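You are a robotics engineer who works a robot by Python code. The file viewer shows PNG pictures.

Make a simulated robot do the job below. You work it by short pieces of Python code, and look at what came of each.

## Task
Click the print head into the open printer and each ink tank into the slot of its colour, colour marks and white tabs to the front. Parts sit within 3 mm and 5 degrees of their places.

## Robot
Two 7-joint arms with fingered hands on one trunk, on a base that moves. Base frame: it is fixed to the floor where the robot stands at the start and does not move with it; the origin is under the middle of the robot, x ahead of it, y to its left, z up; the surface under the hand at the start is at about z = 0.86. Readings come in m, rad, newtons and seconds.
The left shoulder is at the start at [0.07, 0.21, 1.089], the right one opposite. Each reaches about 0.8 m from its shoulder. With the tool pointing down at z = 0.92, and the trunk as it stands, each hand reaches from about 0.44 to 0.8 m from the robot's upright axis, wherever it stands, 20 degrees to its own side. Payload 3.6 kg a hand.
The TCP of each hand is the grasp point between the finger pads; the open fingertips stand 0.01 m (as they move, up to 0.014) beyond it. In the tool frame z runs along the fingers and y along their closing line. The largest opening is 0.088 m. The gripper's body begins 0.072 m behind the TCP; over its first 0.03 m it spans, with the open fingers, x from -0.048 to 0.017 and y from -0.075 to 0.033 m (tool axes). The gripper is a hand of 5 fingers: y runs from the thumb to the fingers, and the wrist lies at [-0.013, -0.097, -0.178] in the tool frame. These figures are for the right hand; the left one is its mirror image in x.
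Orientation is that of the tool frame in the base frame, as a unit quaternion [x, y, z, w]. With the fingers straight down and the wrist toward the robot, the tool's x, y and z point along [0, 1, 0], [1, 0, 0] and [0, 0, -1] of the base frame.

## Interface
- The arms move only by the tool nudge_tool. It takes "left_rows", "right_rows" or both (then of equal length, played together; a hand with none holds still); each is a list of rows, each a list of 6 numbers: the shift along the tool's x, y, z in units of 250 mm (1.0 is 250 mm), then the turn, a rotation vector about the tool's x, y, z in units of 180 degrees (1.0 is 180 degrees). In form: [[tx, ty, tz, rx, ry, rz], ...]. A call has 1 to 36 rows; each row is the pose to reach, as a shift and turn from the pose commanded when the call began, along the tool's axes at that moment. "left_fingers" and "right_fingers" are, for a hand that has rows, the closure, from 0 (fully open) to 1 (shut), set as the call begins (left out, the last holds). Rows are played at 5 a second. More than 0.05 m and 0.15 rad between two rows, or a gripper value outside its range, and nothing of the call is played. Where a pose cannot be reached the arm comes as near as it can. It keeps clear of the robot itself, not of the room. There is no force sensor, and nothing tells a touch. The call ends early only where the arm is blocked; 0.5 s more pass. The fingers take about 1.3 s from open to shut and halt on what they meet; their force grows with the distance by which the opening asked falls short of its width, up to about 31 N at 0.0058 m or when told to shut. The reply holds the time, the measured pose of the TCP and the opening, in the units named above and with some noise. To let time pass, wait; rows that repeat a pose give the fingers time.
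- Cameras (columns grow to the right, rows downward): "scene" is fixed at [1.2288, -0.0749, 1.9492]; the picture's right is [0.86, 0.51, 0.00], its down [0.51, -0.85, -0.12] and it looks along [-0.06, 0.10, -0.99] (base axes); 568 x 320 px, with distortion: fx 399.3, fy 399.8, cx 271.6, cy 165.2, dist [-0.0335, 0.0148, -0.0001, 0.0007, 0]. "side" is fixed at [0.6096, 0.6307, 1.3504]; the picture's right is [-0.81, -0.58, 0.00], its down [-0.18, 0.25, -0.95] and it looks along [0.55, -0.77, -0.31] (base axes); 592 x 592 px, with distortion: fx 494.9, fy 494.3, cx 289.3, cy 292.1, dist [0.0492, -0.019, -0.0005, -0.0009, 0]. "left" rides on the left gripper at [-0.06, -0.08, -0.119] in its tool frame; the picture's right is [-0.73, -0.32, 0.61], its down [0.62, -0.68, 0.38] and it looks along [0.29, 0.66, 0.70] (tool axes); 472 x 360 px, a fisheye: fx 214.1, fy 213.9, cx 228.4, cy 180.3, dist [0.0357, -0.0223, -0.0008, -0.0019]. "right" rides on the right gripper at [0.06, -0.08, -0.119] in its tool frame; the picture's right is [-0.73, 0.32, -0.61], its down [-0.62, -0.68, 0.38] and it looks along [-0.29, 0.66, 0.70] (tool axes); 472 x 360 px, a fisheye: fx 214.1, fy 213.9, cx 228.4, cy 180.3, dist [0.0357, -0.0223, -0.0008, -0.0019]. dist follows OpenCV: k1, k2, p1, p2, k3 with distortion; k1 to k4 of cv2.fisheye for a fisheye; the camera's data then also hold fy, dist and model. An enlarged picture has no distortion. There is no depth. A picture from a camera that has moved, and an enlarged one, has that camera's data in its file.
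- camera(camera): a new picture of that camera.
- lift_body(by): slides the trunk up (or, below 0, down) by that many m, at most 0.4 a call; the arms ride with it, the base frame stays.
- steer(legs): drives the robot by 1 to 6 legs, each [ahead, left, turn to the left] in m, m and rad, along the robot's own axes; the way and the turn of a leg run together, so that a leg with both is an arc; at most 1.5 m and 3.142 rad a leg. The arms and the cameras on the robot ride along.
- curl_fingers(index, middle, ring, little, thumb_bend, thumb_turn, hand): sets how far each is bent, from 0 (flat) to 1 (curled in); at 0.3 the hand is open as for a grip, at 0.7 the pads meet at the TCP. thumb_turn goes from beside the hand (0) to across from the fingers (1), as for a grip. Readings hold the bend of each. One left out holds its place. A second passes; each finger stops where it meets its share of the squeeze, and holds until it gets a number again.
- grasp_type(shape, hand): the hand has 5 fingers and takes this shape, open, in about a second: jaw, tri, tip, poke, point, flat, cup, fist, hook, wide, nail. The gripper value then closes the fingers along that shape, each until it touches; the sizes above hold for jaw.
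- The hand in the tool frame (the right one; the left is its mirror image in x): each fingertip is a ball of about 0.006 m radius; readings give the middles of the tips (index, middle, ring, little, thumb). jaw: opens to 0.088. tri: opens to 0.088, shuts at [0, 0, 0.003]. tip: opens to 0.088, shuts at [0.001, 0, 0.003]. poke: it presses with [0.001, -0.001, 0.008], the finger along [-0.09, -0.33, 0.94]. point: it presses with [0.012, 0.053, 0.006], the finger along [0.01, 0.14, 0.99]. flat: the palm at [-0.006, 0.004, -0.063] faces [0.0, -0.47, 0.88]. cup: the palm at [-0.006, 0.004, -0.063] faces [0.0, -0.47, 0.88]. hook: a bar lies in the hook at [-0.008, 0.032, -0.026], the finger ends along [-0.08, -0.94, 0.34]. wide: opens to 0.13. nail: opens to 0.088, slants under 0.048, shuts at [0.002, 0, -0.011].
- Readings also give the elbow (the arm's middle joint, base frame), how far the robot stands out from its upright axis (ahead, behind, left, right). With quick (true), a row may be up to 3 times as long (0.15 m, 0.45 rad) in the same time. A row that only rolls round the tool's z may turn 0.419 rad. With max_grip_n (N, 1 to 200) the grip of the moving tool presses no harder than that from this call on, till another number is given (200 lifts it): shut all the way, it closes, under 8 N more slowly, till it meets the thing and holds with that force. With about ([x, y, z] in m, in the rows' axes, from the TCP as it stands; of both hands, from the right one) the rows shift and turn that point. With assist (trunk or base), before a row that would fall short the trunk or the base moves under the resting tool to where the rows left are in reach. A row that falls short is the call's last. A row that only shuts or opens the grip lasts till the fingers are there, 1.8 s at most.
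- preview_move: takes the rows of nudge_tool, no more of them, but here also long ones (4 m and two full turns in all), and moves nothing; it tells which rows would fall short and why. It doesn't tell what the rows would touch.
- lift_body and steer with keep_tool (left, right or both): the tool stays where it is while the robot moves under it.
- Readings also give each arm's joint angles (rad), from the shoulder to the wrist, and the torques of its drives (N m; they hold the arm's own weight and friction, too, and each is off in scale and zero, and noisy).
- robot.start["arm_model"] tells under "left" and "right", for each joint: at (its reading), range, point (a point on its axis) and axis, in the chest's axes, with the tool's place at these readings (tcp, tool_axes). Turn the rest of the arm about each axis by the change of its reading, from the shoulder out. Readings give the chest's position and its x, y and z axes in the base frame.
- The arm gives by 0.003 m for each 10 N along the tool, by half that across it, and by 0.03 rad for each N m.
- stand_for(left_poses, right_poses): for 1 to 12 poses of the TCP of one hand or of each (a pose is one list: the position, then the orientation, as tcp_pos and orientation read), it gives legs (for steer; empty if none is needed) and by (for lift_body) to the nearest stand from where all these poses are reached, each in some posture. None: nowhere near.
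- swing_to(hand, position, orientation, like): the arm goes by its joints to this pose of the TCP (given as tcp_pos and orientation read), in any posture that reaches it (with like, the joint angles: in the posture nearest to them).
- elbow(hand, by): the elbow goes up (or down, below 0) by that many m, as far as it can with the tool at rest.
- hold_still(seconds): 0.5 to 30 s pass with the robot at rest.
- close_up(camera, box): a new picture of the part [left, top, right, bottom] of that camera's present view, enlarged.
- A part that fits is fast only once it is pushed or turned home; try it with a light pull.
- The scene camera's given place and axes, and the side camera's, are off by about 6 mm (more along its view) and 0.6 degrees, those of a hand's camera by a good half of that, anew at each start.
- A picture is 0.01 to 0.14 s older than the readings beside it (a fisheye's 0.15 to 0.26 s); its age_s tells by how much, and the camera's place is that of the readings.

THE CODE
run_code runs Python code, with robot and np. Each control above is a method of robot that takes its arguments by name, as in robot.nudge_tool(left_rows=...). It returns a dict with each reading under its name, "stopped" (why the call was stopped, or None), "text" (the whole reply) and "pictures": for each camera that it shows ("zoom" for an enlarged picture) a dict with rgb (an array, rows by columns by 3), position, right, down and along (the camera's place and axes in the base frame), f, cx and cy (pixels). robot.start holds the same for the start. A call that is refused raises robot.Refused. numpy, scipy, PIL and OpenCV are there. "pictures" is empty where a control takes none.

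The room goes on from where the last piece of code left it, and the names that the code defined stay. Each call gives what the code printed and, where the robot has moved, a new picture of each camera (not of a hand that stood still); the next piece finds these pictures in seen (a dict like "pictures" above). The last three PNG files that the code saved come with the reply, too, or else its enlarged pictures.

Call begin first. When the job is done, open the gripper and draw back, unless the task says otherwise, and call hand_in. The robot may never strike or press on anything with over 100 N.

Request:
begin()

```text
The code runs in /workdir/runs/start0.
time_s: 0.0
left_tcp_pos: [0.5089, 0.2533, 1.0938]
left_orientation: [0.707, 0.707, 0.001, 0.0]
left_gripper_width: 0.0877
left_shape: jaw
left_bend: [0.3, 0.3, 0.3, 0.3, 0.3, 0.97]
left_fingertips: [[-0.0052, 0.0493, 0.0019], [0.009, 0.0502, 0.0031], [0.0224, 0.0494, 0.0003], [0.0357, 0.0479, -0.0158], [0.0007, -0.0497, 0.0009]]
left_joint angles: [-0.375, 2.276, 0.649, 1.925, 1.766, -1.014, 0.84]
left_joint torques: [8.83, 6.55, 4.56, -3.51, -0.16, 0.46, 0.02]
left_elbow: [0.1668, 0.436, 1.277]
right_tcp_pos: [0.5013, -0.1706, 1.0378]
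right_orientation: [0.707, 0.707, -0.001, -0.001]
right_gripper_width: 0.0877
right_shape: jaw
right_bend: [0.3, 0.3, 0.3, 0.3, 0.3, 0.97]
right_fingertips: [[0.0058, 0.0495, 0.0024], [-0.0084, 0.0505, 0.0027], [-0.0235, 0.0499, 0.0007], [-0.036, 0.0479, -0.015], [-0.0008, -0.05, 0.0014]]
right_joint angles: [2.009, 0.92, -1.655, 2.066, -1.805, 1.412, -1.97]
right_joint torques: [10.94, -2.22, 6.08, -1.56, -0.44, -0.23, -0.05]
right_elbow: [0.2586, -0.4383, 1.1763]
trunk travel left (down, up): [-0.625, 0.315]
robot x, y, heading: [0.002, -0.0033, -0.001]
stands out: [0.573, 0.267, 0.512, 0.501]
chest position: [0.0028, 0.0002, 1.0886]
chest axes: [[1.0, 0.0, -0.0025], [0.0, 1.0, -0.0002], [0.0025, 0.0002, 1.0]]
at 0 s; pictures: scene, right, left, side
```

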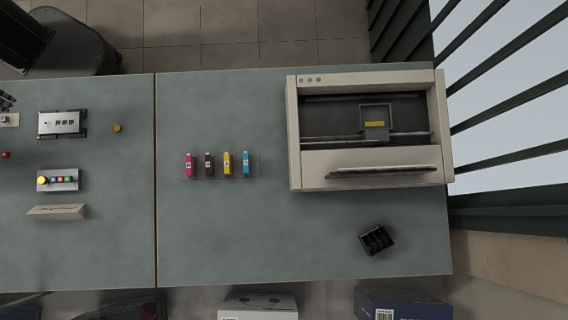

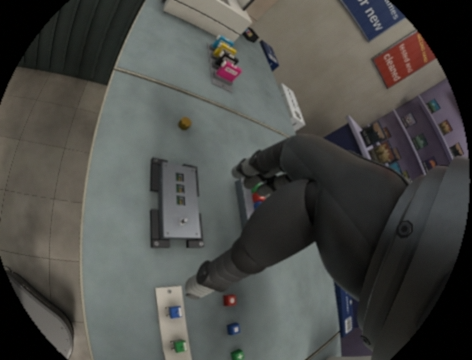

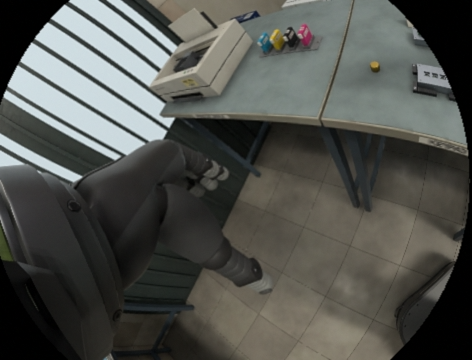

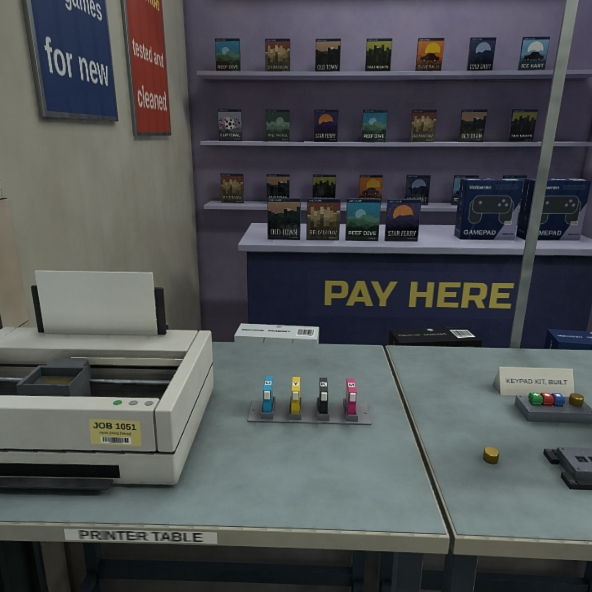

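```python
import numpy as np, cv2
from PIL import Image
print(robot.start.keys())
for k,v in robot.start.items():
    if k not in ('pictures','text'): print(k, v)
for k,v in robot.start['pictures'].items():
    print(k,{a:b for a,b in v.items() if a!='rgb'})
def cu(cam, box, name):
    r=robot.close_up(camera=cam, box=box)
    p=r['pictures']['zoom']
    Image.fromarray(p['rgb']).save(name+'.png')
    print(name, p['rgb'].shape, {a:b for a,b in p.items() if a!='rgb'})
    return p
z1=cu('scene',[330,80,420,160],'z1')
z2=cu('scene',[345,210,410,270],'z2')
z3=cu('scene',[175,135,265,195],'z3')
```

```text
dict_keys(['stopped', 'text', 'time_s', 'left_tcp_pos', 'left_orientation', 'left_gripper_width', 'left_shape', 'left_bend', 'left_fingertips', 'left_joint angles', 'left_joint torques', 'left_elbow', 'right_tcp_pos', 'right_orientation', 'right_gripper_width', 'right_shape', 'right_bend', 'right_fingertips', 'right_joint angles', 'right_joint torques', 'right_elbow', 'trunk travel left (down, up)', 'robot x, y, heading', 'stands out', 'chest position', 'chest axes', 'pictures', 'arm_model'])
stopped None
time_s 0.0
left_tcp_pos [0.5089, 0.2533, 1.0938]
left_orientation [0.707, 0.707, 0.001, 0.0]
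left_gripper_width 0.0877
left_shape jaw
left_bend [0.3, 0.3, 0.3, 0.3, 0.3, 0.97]
left_fingertips [[-0.0052, 0.0493, 0.0019], [0.009, 0.0502, 0.0031], [0.0224, 0.0494, 0.0003], [0.0357, 0.0479, -0.0158], [0.0007, -0.0497, 0.0009]]
left_joint angles [-0.375, 2.276, 0.649, 1.925, 1.766, -1.014, 0.84]
left_joint torques [8.83, 6.55, 4.56, -3.51, -0.16, 0.46, 0.02]
left_elbow [0.1668, 0.436, 1.277]
right_tcp_pos [0.5013, -0.1706, 1.0378]
right_orientation [0.707, 0.707, -0.001, -0.001]
right_gripper_width 0.0877
right_shape jaw
right_bend [0.3, 0.3, 0.3, 0.3, 0.3, 0.97]
right_fingertips [[0.0058, 0.0495, 0.0024], [-0.0084, 0.0505, 0.0027], [-0.0235, 0.0499, 0.0007], [-0.036, 0.0479, -0.015], [-0.0008, -0.05, 0.0014]]
right_joint angles [2.009, 0.92, -1.655, 2.066, -1.805, 1.412, -1.97]
right_joint torques [10.94, -2.22, 6.08, -1.56, -0.44, -0.23, -0.05]
right_elbow [0.2586, -0.4383, 1.1763]
trunk travel left (down, up) [-0.625, 0.315]
robot x, y, heading [0.002, -0.0033, -0.001]
stands out [0.573, 0.267, 0.512, 0.501]
chest position [0.0028, 0.0002, 1.0886]
chest axes [[1.0, 0.0, -0.0025], [0.0, 1.0, -0.0002], [0.0025, 0.0002, 1.0]]
arm_model {'left': {'at': [-0.37455, 2.27556, 0.64996, 1.92457, 1.7661, -1.01439, 0.83985], 'range': [[-1.15192, 2.96706], [-0.40143, 2.56563], [-2.56563, 2.56563], [0.03491, 2.51327], [-2.86234, 2.86234], [-1.41372, 1.41372], [-3.00197, 3.00197]], 'point': [[0.0673, 0.1422, 0.0003], [0.0673, 0.2101, 0.0003], [0.089, 0.2802, 0.0559], [0.166, 0.4324, 0.1896], [0.2535, 0.3903, 0.2003], [0.4063, 0.2653, 0.1849], [0.4395, 0.2653, 0.1411]], 'axis': [[0.0, -1.0, -0.0002], [0.9316, 0.0001, -0.3635], [-0.2355, -0.7617, -0.6036], [0.3434, 0.5159, -0.7849], [-0.7713, 0.6317, 0.0777], [-0.5923, -0.6678, -0.4508], [-0.6051, -0.0008, 0.7962]], 'slides': [False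, False, False, False, False, False, False], 'tcp': [0.5039, 0.2528, 0.0074], 'tool_axes': [[-0.0008, 1.0, 0.0004], [1.0, 0.0008, 0.0041], [0.0041, 0.0004, -1.0]]}, 'right': {'at': [2.00852, 0.92049, -1.65544, 2.06647, -1.80397, 1.41215, -1.97135], 'range': [[-1.15192, 2.96706], [-0.40143, 2.56563], [-2.56563, 2.56563], [0.03491, 2.51327], [-2.86234, 2.86234], [-1.41372, 1.41372], [-3.00197, 3.00197]], 'point': [[0.0673, -0.1425, 0.0003], [0.0673, -0.2105, 0.0003], [0.1177, -0.2837, 0.024], [0.2573, -0.4371, 0.087], [0.3192, -0.3644, 0.1072], [0.3989, -0.1843, 0.1285], [0.4321, -0.1843, 0.0847]], 'axis': [[0.0, -1.0, -0.0002], [0.4261, 0.0001, -0.9047], [0.5477, -0.7959, 0.2579], [-0.3638, 0.051, 0.9301], [0.4022, 0.9092, 0.1074], [-0.7334, 0.3902, -0.5566], [0.6047, 0.0003, -0.7965]], 'slides': [False, False, False, False, False, False, False], 'tcp': [0.4964, -0.1716, -0.049], 'tool_axes': [[0.0001, 1.0, 0.0005], [1.0, -0.0001, 0.0036], [0.0036, 0.0005, -1.0]]}}
scene {'position': array([ 1.2288, -0.0749,  1.9492]), 'right': array([0.8595, 0.5112, 0.    ]), 'down': array([ 0.5076, -0.8535, -0.1179]), 'along': array([-0.0603,  0.1013, -0.993 ]), 'f': 399.3, 'cx': 271.6, 'cy': 165.2, 'fy': 399.8, 'dist': array([-0.0335,  0.0148, -0.0001,  0.0007,  0.    ]), 'model': 'radial', 'age_s': 0.049}
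right {'position': array([ 0.4216, -0.1116,  1.1575]), 'right': array([ 0.3255, -0.7256,  0.6063]), 'down': array([-0.6802, -0.6251, -0.383 ]), 'along': array([ 0.6568, -0.2877, -0.697 ]), 'f': 214.1, 'cx': 228.4, 'cy': 180.3, 'fy': 213.9, 'dist': array([ 0.0357, -0.0223, -0.0008, -0.0019]), 'model': 'fisheye', 'age_s': 0.232}
left {'position': array([0.4304, 0.1945, 1.2127]), 'right': array([-0.322 , -0.7269, -0.6066]), 'down': array([-0.6828,  0.6222, -0.383 ]), 'along': array([ 0.6559,  0.2908, -0.6967]), 'f': 214.1, 'cx': 228.4, 'cy': 180.3, 'fy': 213.9, 'dist': array([ 0.0357, -0.0223, -0.0008, -0.0019]), 'model': 'fisheye', 'age_s': 0.181}
side {'position': array([0.6096, 0.6307, 1.3504]), 'right': array([-0.814 , -0.5809,  0.    ]), 'down': array([-0.1802,  0.2526, -0.9506]), 'along': array([ 0.5522, -0.7738, -0.3103]), 'f': 494.9, 'cx': 289.3, 'cy': 292.1, 'fy': 494.3, 'dist': array([ 0.0492, -0.019 , -0.0005, -0.0009,  0.    ]), 'model': 'radial', 'age_s': 0.034}
z1 (319, 568, 3) {'position': array([ 1.2288, -0.0749,  1.9492]), 'right': array([0.8595, 0.5112, 0.    ]), 'down': array([ 0.5076, -0.8535, -0.1179]), 'along': array([-0.0603,  0.1013, -0.993 ]), 'f': 1586.3, 'cx': -128.4, 'cy': 339.6, 'age_s': 0.049}
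z2 (319, 568, 3) {'position': array([ 1.2288, -0.0749,  1.9492]), 'right': array([0.8595, 0.5112, 0.    ]), 'down': array([ 0.5076, -0.8535, -0.1179]), 'along': array([-0.0603,  0.1013, -0.993 ]), 'f': 2106.9, 'cx': -276.8, 'cy': -236.4, 'age_s': 0.049}
z3 (319, 568, 3) {'position': array([ 1.2288, -0.0749,  1.9492]), 'right': array([0.8595, 0.5112, 0.    ]), 'down': array([ 0.5076, -0.8535, -0.1179]), 'along': array([-0.0603,  0.1013, -0.993 ]), 'f': 2121.8, 'cx': 558.8, 'cy': 160.3, 'age_s': 0.049}
at 0 s; pictures: z1.png, z2.png, z3.png
```

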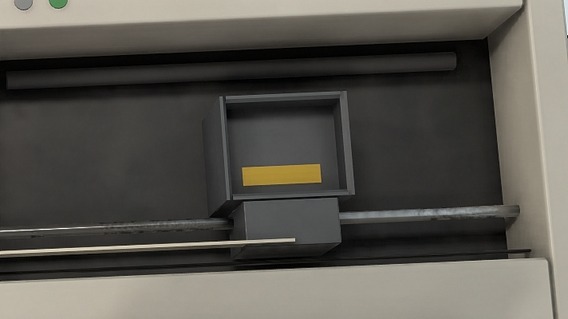

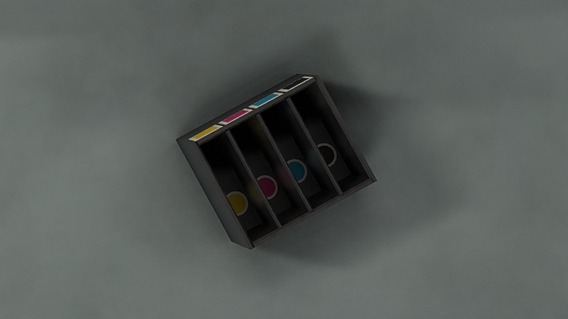

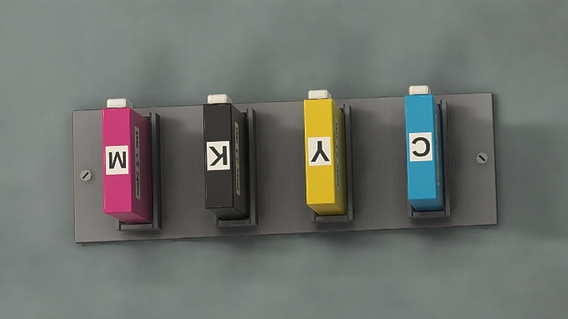

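```python
z4=cu('side',[0,330,140,450],'z4')
z5=cu('side',[240,350,380,440],'z5')
z6=cu('side',[0,250,300,550],'z6')
```

```text
z4 (592, 592, 3) {'position': array([0.6096, 0.6307, 1.3504]), 'right': array([-0.814 , -0.5809,  0.    ]), 'down': array([-0.1802,  0.2526, -0.9506]), 'along': array([ 0.5522, -0.7738, -0.3103]), 'f': 2140.6, 'cx': 1231.8, 'cy': -124.0, 'age_s': 0.034}
z5 (592, 592, 3) {'position': array([0.6096, 0.6307, 1.3504]), 'right': array([-0.814 , -0.5809,  0.    ]), 'down': array([-0.1802,  0.2526, -0.9506]), 'along': array([ 0.5522, -0.7738, -0.3103]), 'f': 2095.8, 'cx': 208.4, 'cy': -138.9, 'age_s': 0.034}
z6 (592, 592, 3) {'position': array([0.6096, 0.6307, 1.3504]), 'right': array([-0.814 , -0.5809,  0.    ]), 'down': array([-0.1802,  0.2526, -0.9506]), 'along': array([ 0.5522, -0.7738, -0.3103]), 'f': 984.6, 'cx': 568.5, 'cy': 83.8, 'age_s': 0.034}
at 0 s; pictures: z4.png, z5.png, z6.png
```

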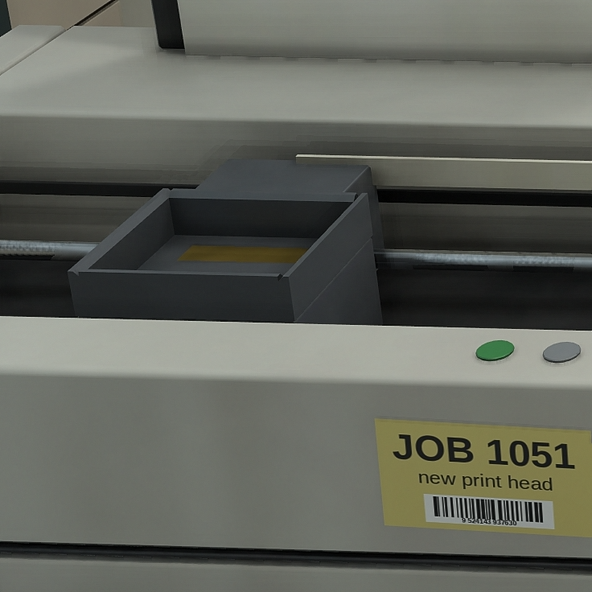

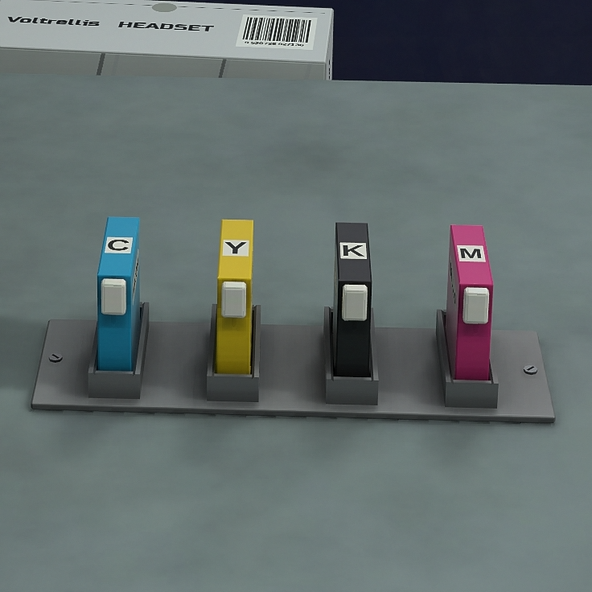

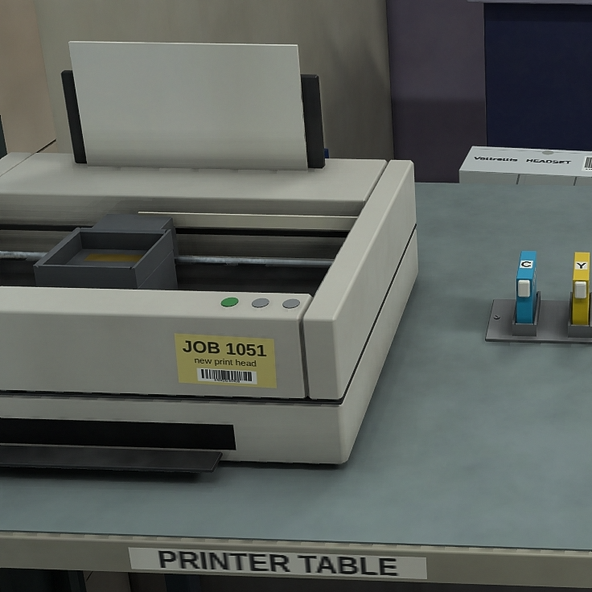

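```python
from scipy.spatial.transform import Rotation as Rot
from scipy.optimize import least_squares
np.set_printoptions(precision=4, suppress=True, linewidth=150)
def camR(p): return np.array([p['right'],p['down'],p['along']]).T
def Kmat(p): return np.array([[p['f'],0,p['cx']],[0,p.get('fy',p['f']),p['cy']],[0,0,1.]])
def ray(p,u,v):
    pt=np.array([[[u,v]]],float); K=Kmat(p)
    m=p.get('model')
    if m=='fisheye':
        xd=(u-K[0,2])/K[0,0]; yd=(v-K[1,2])/K[1,1]; td=np.hypot(xd,yd); k=p['dist']; t=td
        for i in range(20):
            f=t*(1+k[0]*t**2+k[1]*t**4+k[2]*t**6+k[3]*t**8)-td
            df=1+3*k[0]*t**2+5*k[1]*t**4+7*k[2]*t**6+9*k[3]*t**8
            t-=f/df
        d=np.array([np.sin(t)*xd/max(td,1e-9),np.sin(t)*yd/max(td,1e-9),np.cos(t)])
    elif m=='radial':
        x,y=cv2.undistortPoints(pt,K,np.array(p['dist']))[0,0]; d=np.array([x,y,1])
    else:
        d=np.array([(u-K[0,2])/K[0,0],(v-K[1,2])/K[1,1],1])
    d=camR(p)@d
    return np.array(p['position'],float), d/np.linalg.norm(d)
def onz(p,u,v,z):
    o,d=ray(p,u,v); return o+d*(z-o[2])/d[2]
def proj(p,X):
    X=np.atleast_2d(np.array(X,float)); c=(X-p['position'])@camR(p); K=Kmat(p); m=p.get('model')
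    if m=='fisheye':
        r=np.hypot(c[:,0],c[:,1]); t=np.arctan2(r,c[:,2]); k=p['dist']
        td=t*(1+k[0]*t**2+k[1]*t**4+k[2]*t**6+k[3]*t**8)
        return np.c_[K[0,2]+K[0,0]*td*c[:,0]/r, K[1,2]+K[1,1]*td*c[:,1]/r]
    if m=='radial':
        return cv2.projectPoints(c,np.zeros(3),np.zeros(3),K,np.array(p['dist']))[0][:,0]
    return np.c_[K[0,2]+K[0,0]*c[:,0]/c[:,2], K[1,2]+K[1,1]*c[:,1]/c[:,2]]
def tri(*obs):
    A=np.zeros((3,3)); b=np.zeros(3); rs=[ray(*o) for o in obs]
    for o,d in rs:
        M=np.eye(3)-np.outer(d,d); A+=M; b+=M@o
    X=np.linalg.solve(A,b)
    return X,[round(float(np.linalg.norm(np.cross(X-o,d))),4) for o,d in rs]
S=robot.start['pictures']
print('screwC',tri((z3,482,158),(z5,56,357)))
print('screwM',tri((z3,86,176),(z5,530,370)))
for n,a,b in [('C',(420,146),(119,246)),('Y',(320,151),(236,248)),('K',(219,155),(352,251)),('M',(117,159),(470,254))]:
    print(n,tri((z3,*a),(z5,*b)))
print('carriage FL(right in side)',tri((z1,220,97),(z4,289,279)))
print('carriage',tri((z1,346,91),(z4,68,271)))
print('carriage',tri((z1,355,193),(z4,164,189)))
print('carriage',tri((z1,228,199),(z4,368,194)))
for uv in [(0,81),(156,73),(433,62),(452,274),(156,287),(0,292)]:
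    print(uv,onz(S['scene'],*uv,0.86))
for uv in [(177,139),(318,75),(376,180),(252,248)]:
    print('head',uv,onz(z2,*uv,0.90))
for uv in [(286,75),(445,69),(454,182),(290,189)]:
    print('printer',uv,onz(S['scene'],*uv,1.0))
```

```text
screwC (array([1.1285, 0.0171, 0.8618]), [0.0005, 0.0005])
screwM (array([ 0.957 , -0.0956,  0.8601]), [0.0001, 0.0001])
C (array([1.1044, 0.002 , 0.9168]), [0.0005, 0.0005])
Y (array([ 1.0632, -0.0254,  0.9167]), [0.0001, 0.0001])
K (array([ 1.0218, -0.0523,  0.9165]), [0.0002, 0.0002])
M (array([ 0.9798, -0.0795,  0.9163]), [0.0003, 0.0003])
carriage FL(right in side) (array([1.2802, 0.2697, 0.9755]), [0.0011, 0.0011])
carriage (array([1.3467, 0.3137, 0.977 ]), [0.0017, 0.0017])
carriage (array([1.3826, 0.2587, 0.977 ]), [0.0011, 0.0011])
carriage (array([1.3162, 0.2146, 0.9764]), [0.0007, 0.0007])
(0, 81) [ 0.371  -0.1529  0.86  ]
(156, 73) [0.7461 0.0946 0.86  ]
(433, 62) [1.4069 0.5259 0.86  ]
(452, 274) [1.7282 0.0312 0.86  ]
(156, 287) [ 1.0646 -0.4022  0.86  ]
(0, 292) [ 0.7101 -0.6318  0.86  ]
head (177, 139) [ 1.4515 -0.0135  0.9   ]
head (318, 75) [1.496  0.0492 0.9   ]
head (376, 180) [1.545  0.0191 0.9   ]
head (252, 248) [ 1.5087 -0.0406  0.9   ]
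printer (286, 75) [1.0874 0.2322 1.    ]
printer (445, 69) [1.4181 0.4482 1.    ]
printer (454, 182) [1.5674 0.2104 1.    ]
printer (290, 189) [ 1.2378 -0.0046  1.    ]
at 0 s; pictures: none, as the robot has not moved
```

```python
import time
TH=np.radians(-56.7)
RT=Rot.from_euler('z',TH).as_matrix()   # table frame -> base
def T(X): return np.array(X)@RT
def B(X): return np.array(X)@RT.T
z7=cu('scene',[270,50,470,210],'z7')
z8=cu('scene',[0,0,200,112],'z8')
z9=cu('scene',[330,0,568,140],'z9')
```

```text
z7 (319, 568, 3) {'position': array([ 1.2288, -0.0749,  1.9492]), 'right': array([0.8595, 0.5112, 0.    ]), 'down': array([ 0.5076, -0.8535, -0.1179]), 'along': array([-0.0603,  0.1013, -0.993 ]), 'f': 791.1, 'cx': 87.3, 'cy': 229.8, 'age_s': 0.049}
z8 (319, 568, 3) {'position': array([ 1.2288, -0.0749,  1.9492]), 'right': array([0.8595, 0.5112, 0.    ]), 'down': array([ 0.5076, -0.8535, -0.1179]), 'along': array([-0.0603,  0.1013, -0.993 ]), 'f': 1108.6, 'cx': 767.1, 'cy': 466.3, 'age_s': 0.049}
z9 (319, 568, 3) {'position': array([ 1.2288, -0.0749,  1.9492]), 'right': array([0.8595, 0.5112, 0.    ]), 'down': array([ 0.5076, -0.8535, -0.1179]), 'along': array([-0.0603,  0.1013, -0.993 ]), 'f': 894.7, 'cx': -108.7, 'cy': 375.5, 'age_s': 0.049}
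at 0 s; pictures: z7.png, z8.png, z9.png
```

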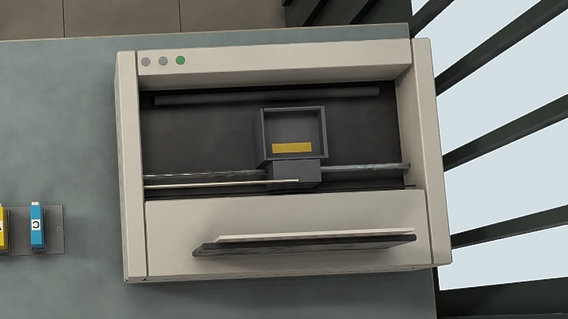

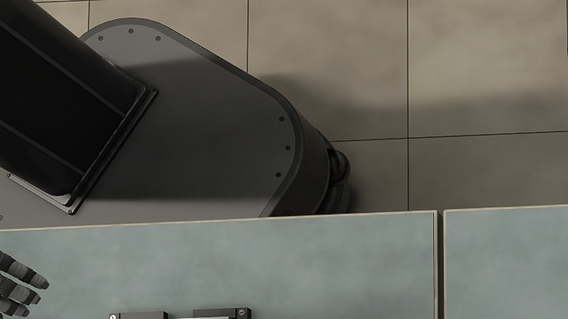

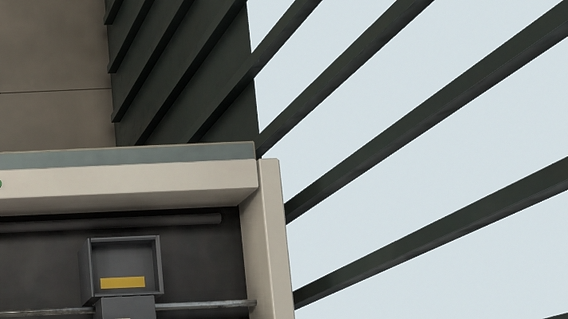

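```python
def trT(*o):
    X,e=tri(*o); return T(X),e
print('paper top R',trT((z7,218,237),(z6,299,45)))
print('paper top L',trT((z7,414,229),(z6,70,41)))
print('support R',trT((z7,192,254),(z6,318,74)))
print('printer back R',trT((z7,124,281),(z6,414,162)))
print('printer front R',trT((z7,118,52),(z6,333,320)))
print('green btn',trT((z7,180,60),(z6,229,302)))
print('opening front R',trT((z7,138,76),(z6,312,294)))
for uv in [(138,76),(412,66),(427,190),(145,200)]: print('opening',T(onz(z7,*uv,0.99)))
for n,a,b in [('C',(420,146),(119,246)),('Y',(320,151),(236,248)),('K',(219,155),(352,251)),('M',(117,159),(470,254))]:
    print(n,trT((z3,*a),(z5,*b)))
print('carriage FL(right in side)',trT((z1,220,97),(z4,289,279)))
print('carriage',trT((z1,346,91),(z4,68,271)))
print('carriage',trT((z1,355,193),(z4,164,189)))
print('carriage',trT((z1,228,199),(z4,368,194)))
print('block',trT((z1,341,243),(z4,228,160)),trT((z1,243,246),(z4,371,165)))
print('ribbon end',trT((z1,295,240),(z4,296,155)))
print('gold',trT((z1,320,164),(z4,179,261)),trT((z1,322,182),(z4,189,246)))
for uv in [(105,0),(113,146)]: print('wall floor',T(onz(z9,*uv,0.0)))
for uv in [(80,38),(130,18),(260,85),(303,130),(270,215),(350,165)]: print('base',onz(z8,*uv,0.25),onz(z8,*uv,0.1))
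for uv in [(157,90),(72,213)]: print('column',onz(z8,*uv,0.3))
for uv in [(0,81),(156,73),(433,62),(452,274),(156,287),(0,292)]:
    print(uv,T(onz(S['scene'],*uv,0.86)))
```

```text
paper top R (array([0.6513, 1.1304, 1.1084]), [0.0008, 0.0008])
paper top L (array([0.6519, 1.3405, 1.1094]), [0.0011, 0.0011])
support R (array([0.6639, 1.1123, 1.0767]), [0.0075, 0.0075])
printer back R (array([0.6868, 1.0364, 0.9814]), [0.0035, 0.0035])
printer front R (array([0.3982, 1.0408, 0.9834]), [0.001, 0.001])
green btn (array([0.4131, 1.1184, 0.9869]), [0.0015, 0.0015])
opening front R (array([0.4307, 1.0646, 0.9843]), [0.0012, 0.0012])
opening [0.4329 1.0629 0.99  ]
opening [0.4353 1.4062 0.99  ]
opening [0.5929 1.41   0.99  ]
opening [0.5899 1.0633 0.99  ]
C (array([0.6046, 0.9242, 0.9168]), [0.0005, 0.0005])
Y (array([0.605 , 0.8747, 0.9167]), [0.0001, 0.0001])
K (array([0.6047, 0.8253, 0.9165]), [0.0002, 0.0002])
M (array([0.6044, 0.7753, 0.9163]), [0.0003, 0.0003])
carriage FL(right in side) (array([0.4774, 1.2181, 0.9755]), [0.0011, 0.0011])
carriage (array([0.4772, 1.2978, 0.977 ]), [0.0017, 0.0017])
carriage (array([0.5429, 1.2976, 0.977 ]), [0.0011, 0.0011])
carriage (array([0.5432, 1.2179, 0.9764]), [0.0007, 0.0007])
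block (array([0.5736, 1.2874, 0.9748]), [0.0015, 0.0015]) (array([0.5723, 1.2274, 0.9742]), [0.0026, 0.0026])
ribbon end (array([0.5711, 1.2579, 0.9788]), [0.0015, 0.0015])
gold (array([0.5195, 1.2826, 0.9587]), [0.001, 0.001]) (array([0.531 , 1.2837, 0.9589]), [0.0018, 0.0018])
wall floor [-0.3442  1.5281  0.    ]
wall floor [0.006  1.5207 0.    ]
base [-0.1864  0.1299  0.25  ] [-0.3114  0.148   0.1   ]
base [-0.1364  0.1995  0.25  ] [-0.2569  0.2237  0.1   ]
base [0.1083 0.2124 0.25  ] [0.0094 0.2377 0.1   ]
base [0.2097 0.1846 0.25  ] [0.1197 0.2075 0.1   ]
base [0.2427 0.0404 0.25  ] [0.1556 0.0505 0.1   ]
base [0.3064 0.1743 0.25  ] [0.225  0.1963 0.1   ]
column [0.0077 0.1149 0.3   ]
column [ 0.0079 -0.1162  0.3   ]
(0, 81) [0.3315 0.2261 0.86  ]
(156, 73) [0.3305 0.6755 0.86  ]
(433, 62) [0.3328 1.4646 0.86  ]
(452, 274) [0.9227 1.4615 0.86  ]
(156, 287) [0.9206 0.669  0.86  ]
(0, 292) [0.9179 0.2467 0.86  ]
at 0 s; pictures: none, as the robot has not moved
```

```python
z10=cu('left',[160,80,420,260],'z10')
z11=cu('side',[0,470,592,592],'z11')
z12=cu('right',[200,0,340,100],'z12')
```

```text
z10 (472, 472, 3) {'position': array([0.4304, 0.1945, 1.2127]), 'right': array([-0.322 , -0.7269, -0.6066]), 'down': array([-0.6828,  0.6222, -0.383 ]), 'along': array([ 0.6559,  0.2908, -0.6967]), 'f': 272.3, 'cx': 96.5, 'cy': 259.8, 'age_s': 0.181}
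z11 (592, 592, 3) {'position': array([0.6096, 0.6307, 1.3504]), 'right': array([-0.814 , -0.5809,  0.    ]), 'down': array([-0.1802,  0.2526, -0.9506]), 'along': array([ 0.5522, -0.7738, -0.3103]), 'f': 504.1, 'cx': 288.8, 'cy': 286.9, 'age_s': 0.034}
z12 (472, 472, 3) {'position': array([ 0.4216, -0.1116,  1.1575]), 'right': array([ 0.3255, -0.7256,  0.6063]), 'down': array([-0.6802, -0.6251, -0.383 ]), 'along': array([ 0.6568, -0.2877, -0.697 ]), 'f': 492.8, 'cx': 85.6, 'cy': 645.5, 'age_s': 0.232}
at 0 s; pictures: z10.png, z11.png, z12.png
```

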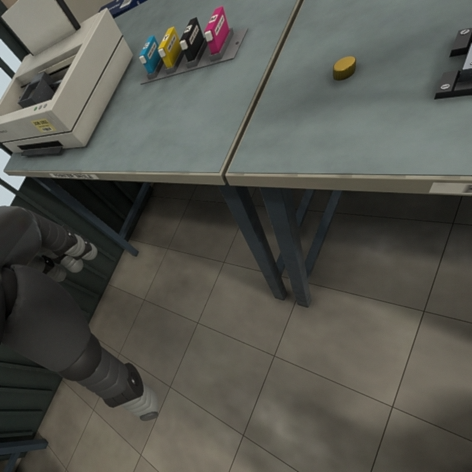

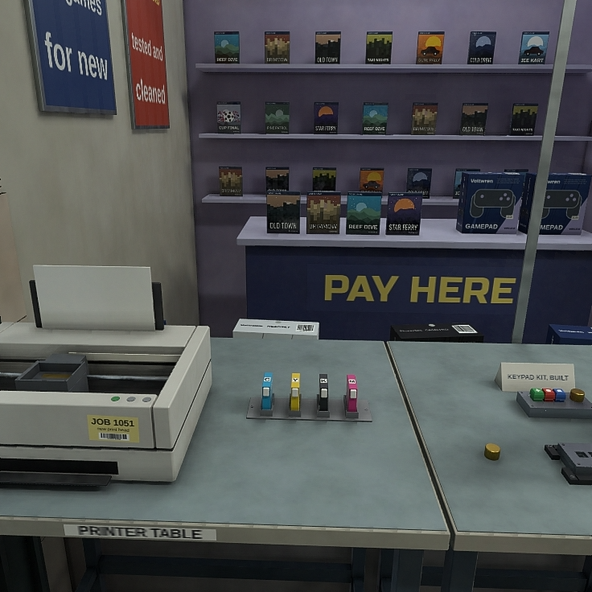

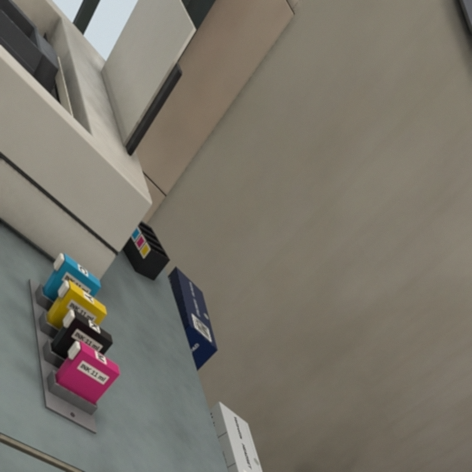

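```python
for uv in [(282,297),(303,305),(135,254),(44,445)]: print('leg foot',uv,T(onz(z10,*uv,0.0)))
L=S['left']
for uv in [(190,306),(110,315),(165,362),(180,290)]: print(uv,T(onz(L,*uv,0.0)),T(onz(L,*uv,0.45)))
z13=cu('right',[236,22,266,50],'z13')
z14=cu('left',[80,250,230,360],'z14')
z15=cu('scene',[352,218,402,262],'z15')
```

```text
leg foot (282, 297) [0.3745 0.6975 0.    ]
leg foot (303, 305) [0.3671 0.6286 0.    ]
leg foot (135, 254) [0.3823 1.4348 0.    ]
leg foot (44, 445) [-0.7557  1.4492  0.    ]
(190, 306) [-0.7556  1.4781  0.    ] [-0.4478  1.1028  0.45  ]
(110, 315) [-1.8746  2.5777  0.    ] [-1.1516  1.7943  0.45  ]
(165, 362) [-1.4101  1.4308  0.    ] [-0.8595  1.073   0.45  ]
(180, 290) [-0.7202  1.6516  0.    ] [-0.4256  1.2119  0.45  ]
z13 (472, 472, 3) {'position': array([ 0.4216, -0.1116,  1.1575]), 'right': array([ 0.3255, -0.7256,  0.6063]), 'down': array([-0.6802, -0.6251, -0.383 ]), 'along': array([ 0.6568, -0.2877, -0.697 ]), 'f': 1760.8, 'cx': 10.4, 'cy': 1642.3, 'age_s': 0.232}
z14 (472, 472, 3) {'position': array([0.4304, 0.1945, 1.2127]), 'right': array([-0.322 , -0.7269, -0.6066]), 'down': array([-0.6828,  0.6222, -0.383 ]), 'along': array([ 0.6559,  0.2908, -0.6967]), 'f': 391.0, 'cx': 468.1, 'cy': -113.7, 'age_s': 0.181}
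z15 (319, 568, 3) {'position': array([ 1.2288, -0.0749,  1.9492]), 'right': array([0.8595, 0.5112, 0.    ]), 'down': array([ 0.5076, -0.8535, -0.1179]), 'along': array([-0.0603,  0.1013, -0.993 ]), 'f': 2877.8, 'cx': -478.1, 'cy': -380.9, 'age_s': 0.049}
at 0 s; pictures: z13.png, z14.png, z15.png
```

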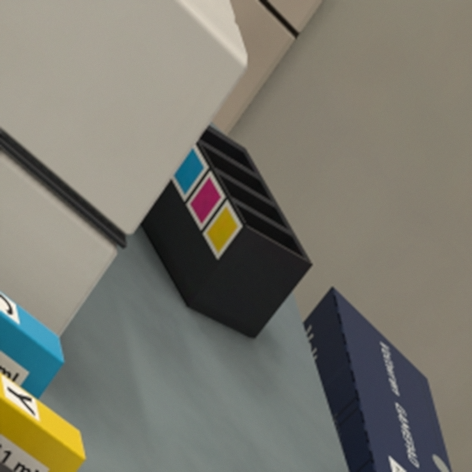

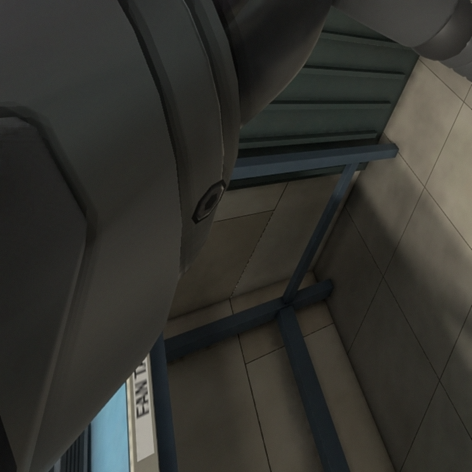

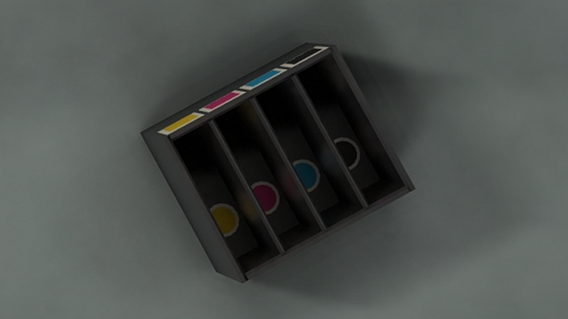

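```python
print(trT((z15,166,137),(z13,243,226)),trT((z15,246,282),(z13,311,264)),trT((z15,216,270),(z13,255,337)),trT((z15,140,132),(z13,188,305)))
def boxpt(P,sx,sy,sz,z0=0.86):
    a,b,yaw,dx,dy,h=P
    return B(np.array([a,b,z0+sz*h])+Rot.from_euler('z',yaw).apply([sx*dx/2,sy*dy/2,0]))
obs=[((-1,-1,1),(166,137)),((-1,-1,0),(140,132)),((1,-1,1),(246,282)),((1,-1,0),(216,270)),((-1,1,1),(337,47)),((1,1,1),(415,189)),((-1,1,0),(308,43))]
f=lambda P: np.concatenate([proj(z15,boxpt(P,*s))[0]-uv for s,uv in obs])
r=least_squares(f,[0.82,1.256,0.37,0.06,0.07,0.04]); print(r.x,np.degrees(r.x[2]),r.fun)
AM=robot.start['arm_model']
def fk(side,q):
    m=AM[side]; R=np.eye(3); t=np.zeros(3); pts=[]; axs=[]
    for i in range(7):
        p=np.array(m['point'][i]); a=np.array(m['axis'][i]); a=a/np.linalg.norm(a)
        pts.append(R@p+t); axs.append(R@a)
        Ri=Rot.from_rotvec(a*(q[i]-m['at'][i])).as_matrix()
        t=R@(p-Ri@p)+t; R=R@Ri
    return R@np.array(m['tcp'])+t, R@np.array(m['tool_axes']).T, np.array(pts), np.array(axs)
for s in ('left','right'):
    p,R,pts,axs=fk(s,AM[s]['at']); print(s,p,R,np.linalg.norm(np.diff(pts,axis=0),axis=1))
    p,R,pts,axs=fk(s,np.zeros(7)); print(p,R,pts,axs)
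```

```text
(array([0.8111, 1.2139, 0.9003]), [0.0008, 0.0008]) (array([0.8639, 1.2383, 0.9009]), [0.0015, 0.0015]) (array([0.8637, 1.2371, 0.8613]), [0.0014, 0.0014]) (array([0.8118, 1.2129, 0.8607]), [0.001, 0.001])
[0.8217 1.2582 0.4363 0.0572 0.0705 0.0411] 24.995488412174215 [ 0.1694  1.0715  1.6876 -0.6653 -1.9538  0.1721  0.4515 -0.1088  0.3221 -0.7661  0.9012  0.2647 -1.5529 -0.0015]
left [0.5039 0.2528 0.0074] [[-0.0008  1.      0.0041]
 [ 1.      0.0008  0.0004]
 [ 0.0004  0.0041 -1.    ]] [0.0679 0.0921 0.2167 0.0977 0.198  0.055 ]
[ 0.0396  0.1977 -0.7982] [[-0.0002  0.8001 -0.5998]
 [ 1.      0.0003  0.0001]
 [ 0.0003 -0.5998 -0.8001]] [[ 0.0673  0.1422  0.0003]
 [ 0.0673  0.2101  0.0003]
 [ 0.0676  0.2102 -0.0918]
 [ 0.0972  0.2102 -0.3065]
 [ 0.0683  0.2103 -0.3998]
 [ 0.0687  0.2104 -0.5978]
 [ 0.0689  0.2103 -0.6528]] [[ 0.     -1.     -0.0002]
 [ 1.      0.      0.0025]
 [-0.0026 -0.0001  1.    ]
 [ 0.0001 -1.     -0.0002]
 [-0.0026 -0.0002  1.    ]
 [ 0.0001 -1.     -0.0002]
 [-0.0025 -0.0003  1.    ]]
right [ 0.4964 -0.1716 -0.049 ] [[ 0.0001  1.      0.0036]
 [ 1.     -0.0001  0.0005]
 [ 0.0005  0.0036 -1.    ]] [0.068  0.092  0.2168 0.0976 0.1981 0.055 ]
[ 0.0397 -0.1975 -0.7982] [[ 0.0002  0.8002 -0.5998]
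 [ 1.      0.0001  0.0005]
 [ 0.0004 -0.5998 -0.8002]] [[ 0.0673 -0.1425  0.0003]
 [ 0.0673 -0.2105  0.0003]
 [ 0.0675 -0.2105 -0.0917]
 [ 0.0972 -0.2104 -0.3064]
 [ 0.0683 -0.2103 -0.3997]
 [ 0.0688 -0.2102 -0.5978]
 [ 0.069  -0.2103 -0.6527]] [[ 0.     -1.     -0.0002]
 [-1.     -0.0001 -0.0024]
 [ 0.0025  0.0002 -1.    ]
 [-0.0001 -1.     -0.0003]
 [ 0.0025  0.0003 -1.    ]
 [-0.0001 -1.     -0.0004]
 [ 0.0026  0.0004 -1.    ]]
at 0 s; pictures: none, as the robot has not moved
```

```python
def rotv(v):
    return cv2.Rodrigues(np.asarray(v,float).reshape(3,1))[0]
def logR(R):
    return Rot.from_matrix(R).as_rotvec()
_AM={s:dict(p=np.array(AM[s]['point']),a=np.array(AM[s]['axis'])/np.linalg.norm(AM[s]['axis'],axis=1)[:,None],at=np.array(AM[s]['at']),tcp=np.array(AM[s]['tcp']),R=Rot.from_matrix(np.array(AM[s]['tool_axes']).T).as_matrix(),rng=np.array(AM[s]['range'])) for s in AM}
def fk(side,q):
    m=_AM[side]; R=np.eye(3); t=np.zeros(3); pts=np.zeros((7,3)); axs=np.zeros((7,3))
    for i in range(7):
        p=m['p'][i]; a=m['a'][i]
        pts[i]=R@p+t; axs[i]=R@a
        Ri=rotv(a*(q[i]-m['at'][i]))
        t=R@(p-Ri@p)+t; R=R@Ri
    return R@m['tcp']+t, R@m['R'], pts, axs
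def ik(side,p,R,q0,it=60,mar=0.08):
    m=_AM[side]; q=np.array(q0,float); lo=m['rng'][:,0]+mar; hi=m['rng'][:,1]-mar
    for k in range(it):
        P,Rc,pts,axs=fk(side,q)
        e=np.r_[p-P,0.3*cv2.Rodrigues(R@Rc.T)[0].ravel()]
        if np.linalg.norm(e)<3e-4: return q,True
        J=np.r_[np.cross(axs,P-pts).T,0.3*axs.T]
        dq=J.T@np.linalg.solve(J@J.T+1e-4*np.eye(6),e)
        blk=((q<=lo+1e-6)&(dq<0))|((q>=hi-1e-6)&(dq>0))
        if blk.any():
            J[:,blk]=0; dq=J.T@np.linalg.solve(J@J.T+1e-4*np.eye(6),e)
        n=np.abs(dq).max()
        if n>0.5: dq*=0.5/n
        q=np.clip(q+dq,lo,hi)
    return q,False
BOX={'table':([0.33,-0.2,0.82],[0.925,1.465,0.86]),'printer':([0.395,1.033,0.86],[0.69,1.437,0.988]),
     'paper':([0.615,1.11,0.98],[0.68,1.36,1.112]),'wall':([-2,1.50,0],[2,1.7,2.5]),'tanks':([0.57,0.75,0.86],[0.635,0.945,0.92])}
def dbox(P,bx):
    lo,hi=map(np.array,bx); return np.linalg.norm(np.maximum(np.maximum(lo-P,P-hi),0),axis=-1)
def Rz(a): return rotv([0,0,a])
def body(side,q,st):
    # st: a,b,heading,chest z  (table frame)
    P,R,pts,axs=fk(side,q); Rb=Rz(st[2]); t=np.array([st[0],st[1],st[3]])
    pts=pts@Rb.T+t; P=Rb@P+t; R=Rb@R; sg=1 if side=='right' else -1
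    out=[]
    for A,Bq,r in [(pts[1],pts[3],0.06),(pts[3],pts[5],0.05),(pts[5],P+R@[-0.015*sg,-0.025,-0.085],0.045)]:
        for s in np.linspace(0,1,7): out.append(np.r_[A+(Bq-A)*s,r])
    out.append(np.r_[P+R@[0.06*sg,-0.08,-0.125],0.03])
    return np.array(out),pts
def clear(side,q,st):
    s,pts=body(side,q,st)
    d={k:float((dbox(s[:,:3],bx)-s[:,3]).min()) for k,bx in BOX.items()}
    k=min(d,key=d.get); return d[k],k,pts
R0=np.array([[0,1,0],[1,0,0],[0,0,-1.]])
def Rtool(yaw,roll=0,pitch=0):
    # table frame; yaw about up, then roll about tool y, pitch about tool x (degrees)
    return Rz(np.radians(yaw))@R0@rotv([0,np.radians(roll),0])@rotv([np.radians(pitch),0,0])
rng=np.random.default_rng(0)
def sols(side,p,R,st,n=10):
    Rb=Rz(st[2]); t=np.array([st[0],st[1],st[3]]); pc=Rb.T@(np.array(p)-t); Rc=Rb.T@R
    m=_AM[side]; sg=1 if side=='right' else -1
    w=pc+Rc@[-0.013*sg,-0.097,-0.178]
    if np.linalg.norm(w-m['p'][1])>0.595: return []
    out=[]
    for i in range(n):
        q0=m['at'] if i==0 else rng.uniform(m['rng'][:,0],m['rng'][:,1])
        q,ok=ik(side,pc,Rc,q0,40)
        if ok:
            c,k,pts=clear(side,q,st); out.append((round(c,3),k,q,pts[3]))
    return sorted(out,key=lambda x:-x[0])
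t0=time.time()
hp=[0.822,1.258,0.888]
for st in [(0.15,1.06,np.radians(45),1.2),(0.15,1.06,np.radians(70),1.2),(0.1,1.06,np.radians(70),1.15),(0.2,1.06,np.radians(20),1.2)]:
  for yaw,roll in [(25,0),(25,20),(25,-20),(25,-35),(115,0),(115,-20),(115,20)]:
    s=sols('right',hp,Rtool(yaw,roll),st,8)
    print(np.round(st,2),yaw,roll,len(s),s[:1])
print(time.time()-t0)
```

```text
[0.15 1.06 0.79 1.2 ] 25 0 3 [(-0.019, 'paper', array([ 1.5167,  0.9016, -1.9294,  1.4674, -2.2407,  0.8666, -1.8524]), array([0.6537, 0.9497, 1.1791]))]
[0.15 1.06 0.79 1.2 ] 25 20 5 [(0.011, 'paper', array([ 1.4717,  1.025 , -1.9171,  1.4621, -2.0902,  0.5083, -1.8561]), array([0.6497, 0.9113, 1.1728]))]
[0.15 1.06 0.79 1.2 ] 25 -20 5 [(-0.038, 'paper', array([ 1.789 ,  0.5743, -2.4588,  1.3932,  1.0503, -0.9458,  1.4085]), array([0.6415, 1.0399, 1.2367]))]
[0.15 1.06 0.79 1.2 ] 25 -35 1 [(-0.05, 'paper', array([ 1.5856,  0.5507, -2.163 ,  1.2863, -2.2708,  1.2907, -1.9396]), array([0.6394, 1.0538, 1.1887]))]
[0.15 1.06 0.79 1.2 ] 115 0 3 [(0.01, 'paper', array([ 1.2837,  0.6933, -1.4648,  0.6362, -0.978 ,  1.2215,  1.6658]), array([0.6426, 1.0092, 1.1317]))]
[0.15 1.06 0.79 1.2 ] 115 -20 1 [(-0.008, 'paper', array([1.7589, 0.0482, 2.477 , 1.1878, 1.7238, 1.1242, 0.445 ]), array([0.5848, 1.1508, 1.2356]))]
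[0.15 1.06 0.79 1.2 ] 115 20 0 []
[0.15 1.06 1.22 1.2 ] 25 0 5 [(-0.008, 'paper', array([-0.7984,  2.382 , -0.4677,  1.7804,  0.1291, -0.3212,  2.8928]), array([0.6367, 1.1361, 1.331 ]))]
[0.15 1.06 1.22 1.2 ] 25 20 7 [(0.009, 'paper', array([ 1.7109,  1.7647, -2.1667,  1.7266, -2.1871,  0.4891, -1.8686]), array([0.6469, 0.9159, 1.179 ]))]
[0.15 1.06 1.22 1.2 ] 25 -20 4 [(-0.029, 'paper', array([ 1.976 ,  1.4298, -2.4854,  1.7605, -2.4145,  1.1676, -1.7881]), array([0.6761, 1.0092, 1.2031]))]
[0.15 1.06 1.22 1.2 ] 25 -35 2 [(-0.06, 'printer', array([ 0.4445,  0.0269,  0.7196,  1.6993, -0.7742, -1.3156, -0.2976]), array([0.4485, 1.1848, 0.9337]))]
[0.15 1.06 1.22 1.2 ] 115 0 7 [(0.051, 'paper', array([-1.0719,  2.2291, -0.4182,  1.1344, -2.3723, -1.0331, -2.2716]), array([0.6635, 1.1247, 1.2626]))]
[0.15 1.06 1.22 1.2 ] 115 -20 7 [(0.04, 'paper', array([-0.7896,  2.1821, -0.5334,  1.488 , -2.0876, -0.6738, -2.8642]), array([0.6607, 1.0882, 1.2982]))]
[0.15 1.06 1.22 1.2 ] 115 20 0 []
[0.1  1.06 1.22 1.15] 25 0 8 [(-0.018, 'paper', array([-0.7159,  2.4084, -0.5555,  1.6222,  0.0895, -0.0952,  2.922 ]), array([0.5797, 1.1285, 1.2986]))]
[0.1  1.06 1.22 1.15] 25 20 5 [(-0.004, 'paper', array([ 1.7845,  1.7481, -2.0579,  1.5615, -1.8289,  0.5946, -2.2724]), array([0.6002, 0.9228, 1.1307]))]
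[0.1  1.06 1.22 1.15] 25 -20 7 [(-0.04, 'paper', array([-0.8077,  2.4824, -0.4056,  1.6201, -1.9457,  0.4099, -1.4244]), array([0.5704, 1.1608, 1.2941]))]
[0.1  1.06 1.22 1.15] 25 -35 8 [(-0.05, 'paper', array([ 2.012 ,  1.2915, -2.4856,  1.578 , -2.3383,  1.3065, -2.0171]), array([0.6281, 1.0477, 1.173 ]))]
[0.1  1.06 1.22 1.15] 115 0 1 [(-0.006, 'paper', array([ 0.9407,  1.3542, -1.035 ,  0.8015,  2.1868, -1.3337, -1.499 ]), array([0.6253, 1.0276, 1.1092]))]
[0.1  1.06 1.22 1.15] 115 -20 6 [(0.019, 'paper', array([-0.743 ,  1.4624,  0.5507,  1.2742, -0.989 ,  0.8745,  1.6003]), array([0.611 , 0.9521, 1.1201]))]
[0.1  1.06 1.22 1.15] 115 20 0 []
[0.2  1.06 0.35 1.2 ] 25 0 4 [(-0.026, 'paper', array([ 1.4775,  0.223 , -1.8916,  1.1541, -2.1465,  0.8684, -1.9631]), array([0.6341, 0.9505, 1.1634]))]
[0.2  1.06 0.35 1.2 ] 25 20 3 [(0.009, 'paper', array([ 1.412 ,  0.3699, -1.8169,  1.1976, -2.0097,  0.5821, -1.9924]), array([0.6381, 0.9055, 1.1471]))]
[0.2  1.06 0.35 1.2 ] 25 -20 4 [(-0.049, 'paper', array([ 1.5119,  0.0206, -2.0214,  1.0089,  0.9723, -1.0898,  1.115 ]), array([0.616 , 1.0086, 1.1703]))]
[0.2  1.06 0.35 1.2 ] 25 -35 4 [(-0.05, 'paper', array([ 1.466 , -0.145 , -2.0879,  0.8161, -2.2119,  1.2346, -2.1444]), array([0.5905, 1.052 , 1.1553]))]
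[0.2  1.06 0.35 1.2 ] 115 0 0 []
[0.2  1.06 0.35 1.2 ] 115 -20 3 [(0.031, 'paper', array([ 1.3608,  0.2663, -1.6825,  0.8528, -1.033 ,  0.7849,  1.6626]), array([0.6318, 0.937 , 1.1345]))]
[0.2  1.06 0.35 1.2 ] 115 20 0 []
2.9563310146331787
at 0 s; pictures: none, as the robot has not moved
```

```python
last=robot.start
def keep(r):
    global last
    if 'left_tcp_pos' in r: last=r
    if r.get('stopped'): print('STOPPED:',r['stopped'])
    return r
def pose(side,r=None):
    r=r or last
    return T(r[side+'_tcp_pos']), RT.T@Rot.from_quat(r[side+'_orientation']).as_matrix()
def stance(r=None):
    r=r or last
    c=T(r['chest position']); x=T(r['chest axes'][0])
    return (c[0],c[1],np.arctan2(x[1],x[0]),c[2])
def ypr(R):
    # inverse of Rtool: yaw about up, roll about tool y, pitch about tool x
    M=R@R0.T
    y,r,p=Rot.from_matrix(M).as_euler('ZXY',degrees=True)
    return np.array([y,r,p])
def show(sides=('left','right')):
    st=stance(); print('t',last['time_s'],'stance',np.round([st[0],st[1],np.degrees(st[2]),st[3]],3),'out',last['stands out'])
    for s in sides:
        p,R=pose(s); q=np.array(last[s+'_joint angles'])
        print(s,p,'ypr',np.round(ypr(R),1),'w',last[s+'_gripper_width'],'q',np.round(q,2),'elbow',np.round(T(last[s+'_elbow']),3),'clr',np.round(clear(s,q,st)[0],3),clear(s,q,st)[1])
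print(ypr(Rtool(30,10,5)))
r=keep(robot.lift_body(by=0.12)); print(r['text']); show()
for i in range(3):
    r=keep(robot.hold_still(seconds=0.5)); print(r['right_tcp_pos'],r['right_orientation'],r['right_joint angles'],r['robot x, y, heading'],r['chest position'])
r=robot.camera(camera='right'); print(r.keys(), r['text'])
# left-hand poses that look back at the trunk
st=stance(); Rb=Rz(st[2]); t=np.array([st[0],st[1],st[3]])
RC={}; PC={}
for s in ('left','right'):
    p,R=pose(s,robot.start); c=S[s]
    RC[s]=R.T@RT.T@camR(c); PC[s]=R.T@(T(c['position'])-p); print(s,PC[s],RC[s])
```

```text
[30. 10.  5.]
time_s: 1.9
left_tcp_pos: [0.5099, 0.2525, 1.2129]
left_orientation: [0.707, 0.707, 0.0, 0.0]
left_gripper_width: 0.0877
left_shape: jaw
left_bend: [0.3, 0.3, 0.3, 0.3, 0.3, 0.97]
left_fingertips: [[-0.0052, 0.0493, 0.0019], [0.009, 0.0502, 0.0031], [0.0224, 0.0494, 0.0003], [0.0357, 0.0479, -0.0158], [0.0007, -0.0497, 0.0009]]
left_joint angles: [-0.377, 2.276, 0.653, 1.923, 1.766, -1.016, 0.84]
left_joint torques: [8.22, 6.55, 4.69, -3.77, -0.1, 0.46, 0.02]
left_elbow: [0.1698, 0.4309, 1.4004]
right_tcp_pos: [0.503, -0.1714, 1.1565]
right_orientation: [0.707, 0.707, -0.002, -0.001]
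right_gripper_width: 0.0877
right_shape: jaw
right_bend: [0.3, 0.3, 0.3, 0.3, 0.3, 0.97]
right_fingertips: [[0.0058, 0.0495, 0.0024], [-0.0084, 0.0505, 0.0027], [-0.0235, 0.0499, 0.0007], [-0.036, 0.0479, -0.015], [-0.0008, -0.05, 0.0014]]
right_joint angles: [2.007, 0.92, -1.655, 2.065, -1.803, 1.412, -1.972]
right_joint torques: [10.41, -1.81, 6.1, -1.51, -0.43, -0.14, -0.09]
right_elbow: [0.2595, -0.4365, 1.2944]
trunk travel left (down, up): [-0.745, 0.195]
robot x, y, heading: [0.002, -0.0033, -0.001]
stands out: [0.574, 0.267, 0.512, 0.5]
chest position: [0.0018, 0.0007, 1.2093]
chest axes: [[1.0, 0.0, -0.0023], [0.0, 1.0, -0.0001], [0.0023, 0.0001, 1.0]]
t 1.9 stance [ 0.     0.002 56.7    1.209] out [0.574, 0.267, 0.512, 0.5]
left [0.0689 0.5648 1.2129] ypr [56.7  0.   0. ] w 0.0877 q [-0.38  2.28  0.65  1.92  1.77 -1.02  0.84] elbow [-0.267  0.378  1.4  ] clr 0.484 table
right [0.4194 0.3263 1.1565] ypr [56.7 -0.1  0.2] w 0.0877 q [ 2.01  0.92 -1.66  2.06 -1.8   1.41 -1.97] elbow [ 0.507 -0.023  1.294] clr 0.309 table
[0.5025, -0.1714, 1.157] [0.707, 0.707, -0.001, -0.001] [2.009, 0.92, -1.653, 2.066, -1.803, 1.414, -1.972] [0.002, -0.0033, -0.001] [0.002, 0.0007, 1.2091]
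[0.5017, -0.1709, 1.1581] [0.707, 0.707, -0.001, -0.001] [2.009, 0.92, -1.653, 2.066, -1.803, 1.414, -1.972] [0.002, -0.0033, -0.001] [0.0021, 0.0007, 1.2091]
[0.5018, -0.1709, 1.1581] [0.707, 0.707, -0.001, -0.001] [2.009, 0.92, -1.653, 2.066, -1.803, 1.414, -1.972] [0.002, -0.0033, -0.001] [0.0021, 0.0007, 1.2091]
dict_keys(['stopped', 'text', 'taken', 'pictures']) taken
left [-0.0586 -0.0783 -0.1191] [[-0.7278  0.6217  0.2898]
 [-0.3229 -0.6833  0.6549]
 [ 0.6051  0.3829  0.698 ]]
right [ 0.059  -0.08   -0.1195] [[-0.7256 -0.6251 -0.2877]
 [ 0.3238 -0.6791  0.6588]
 [-0.6072  0.3849  0.6951]]
at 3 s; pictures: scene, right, left, side
```

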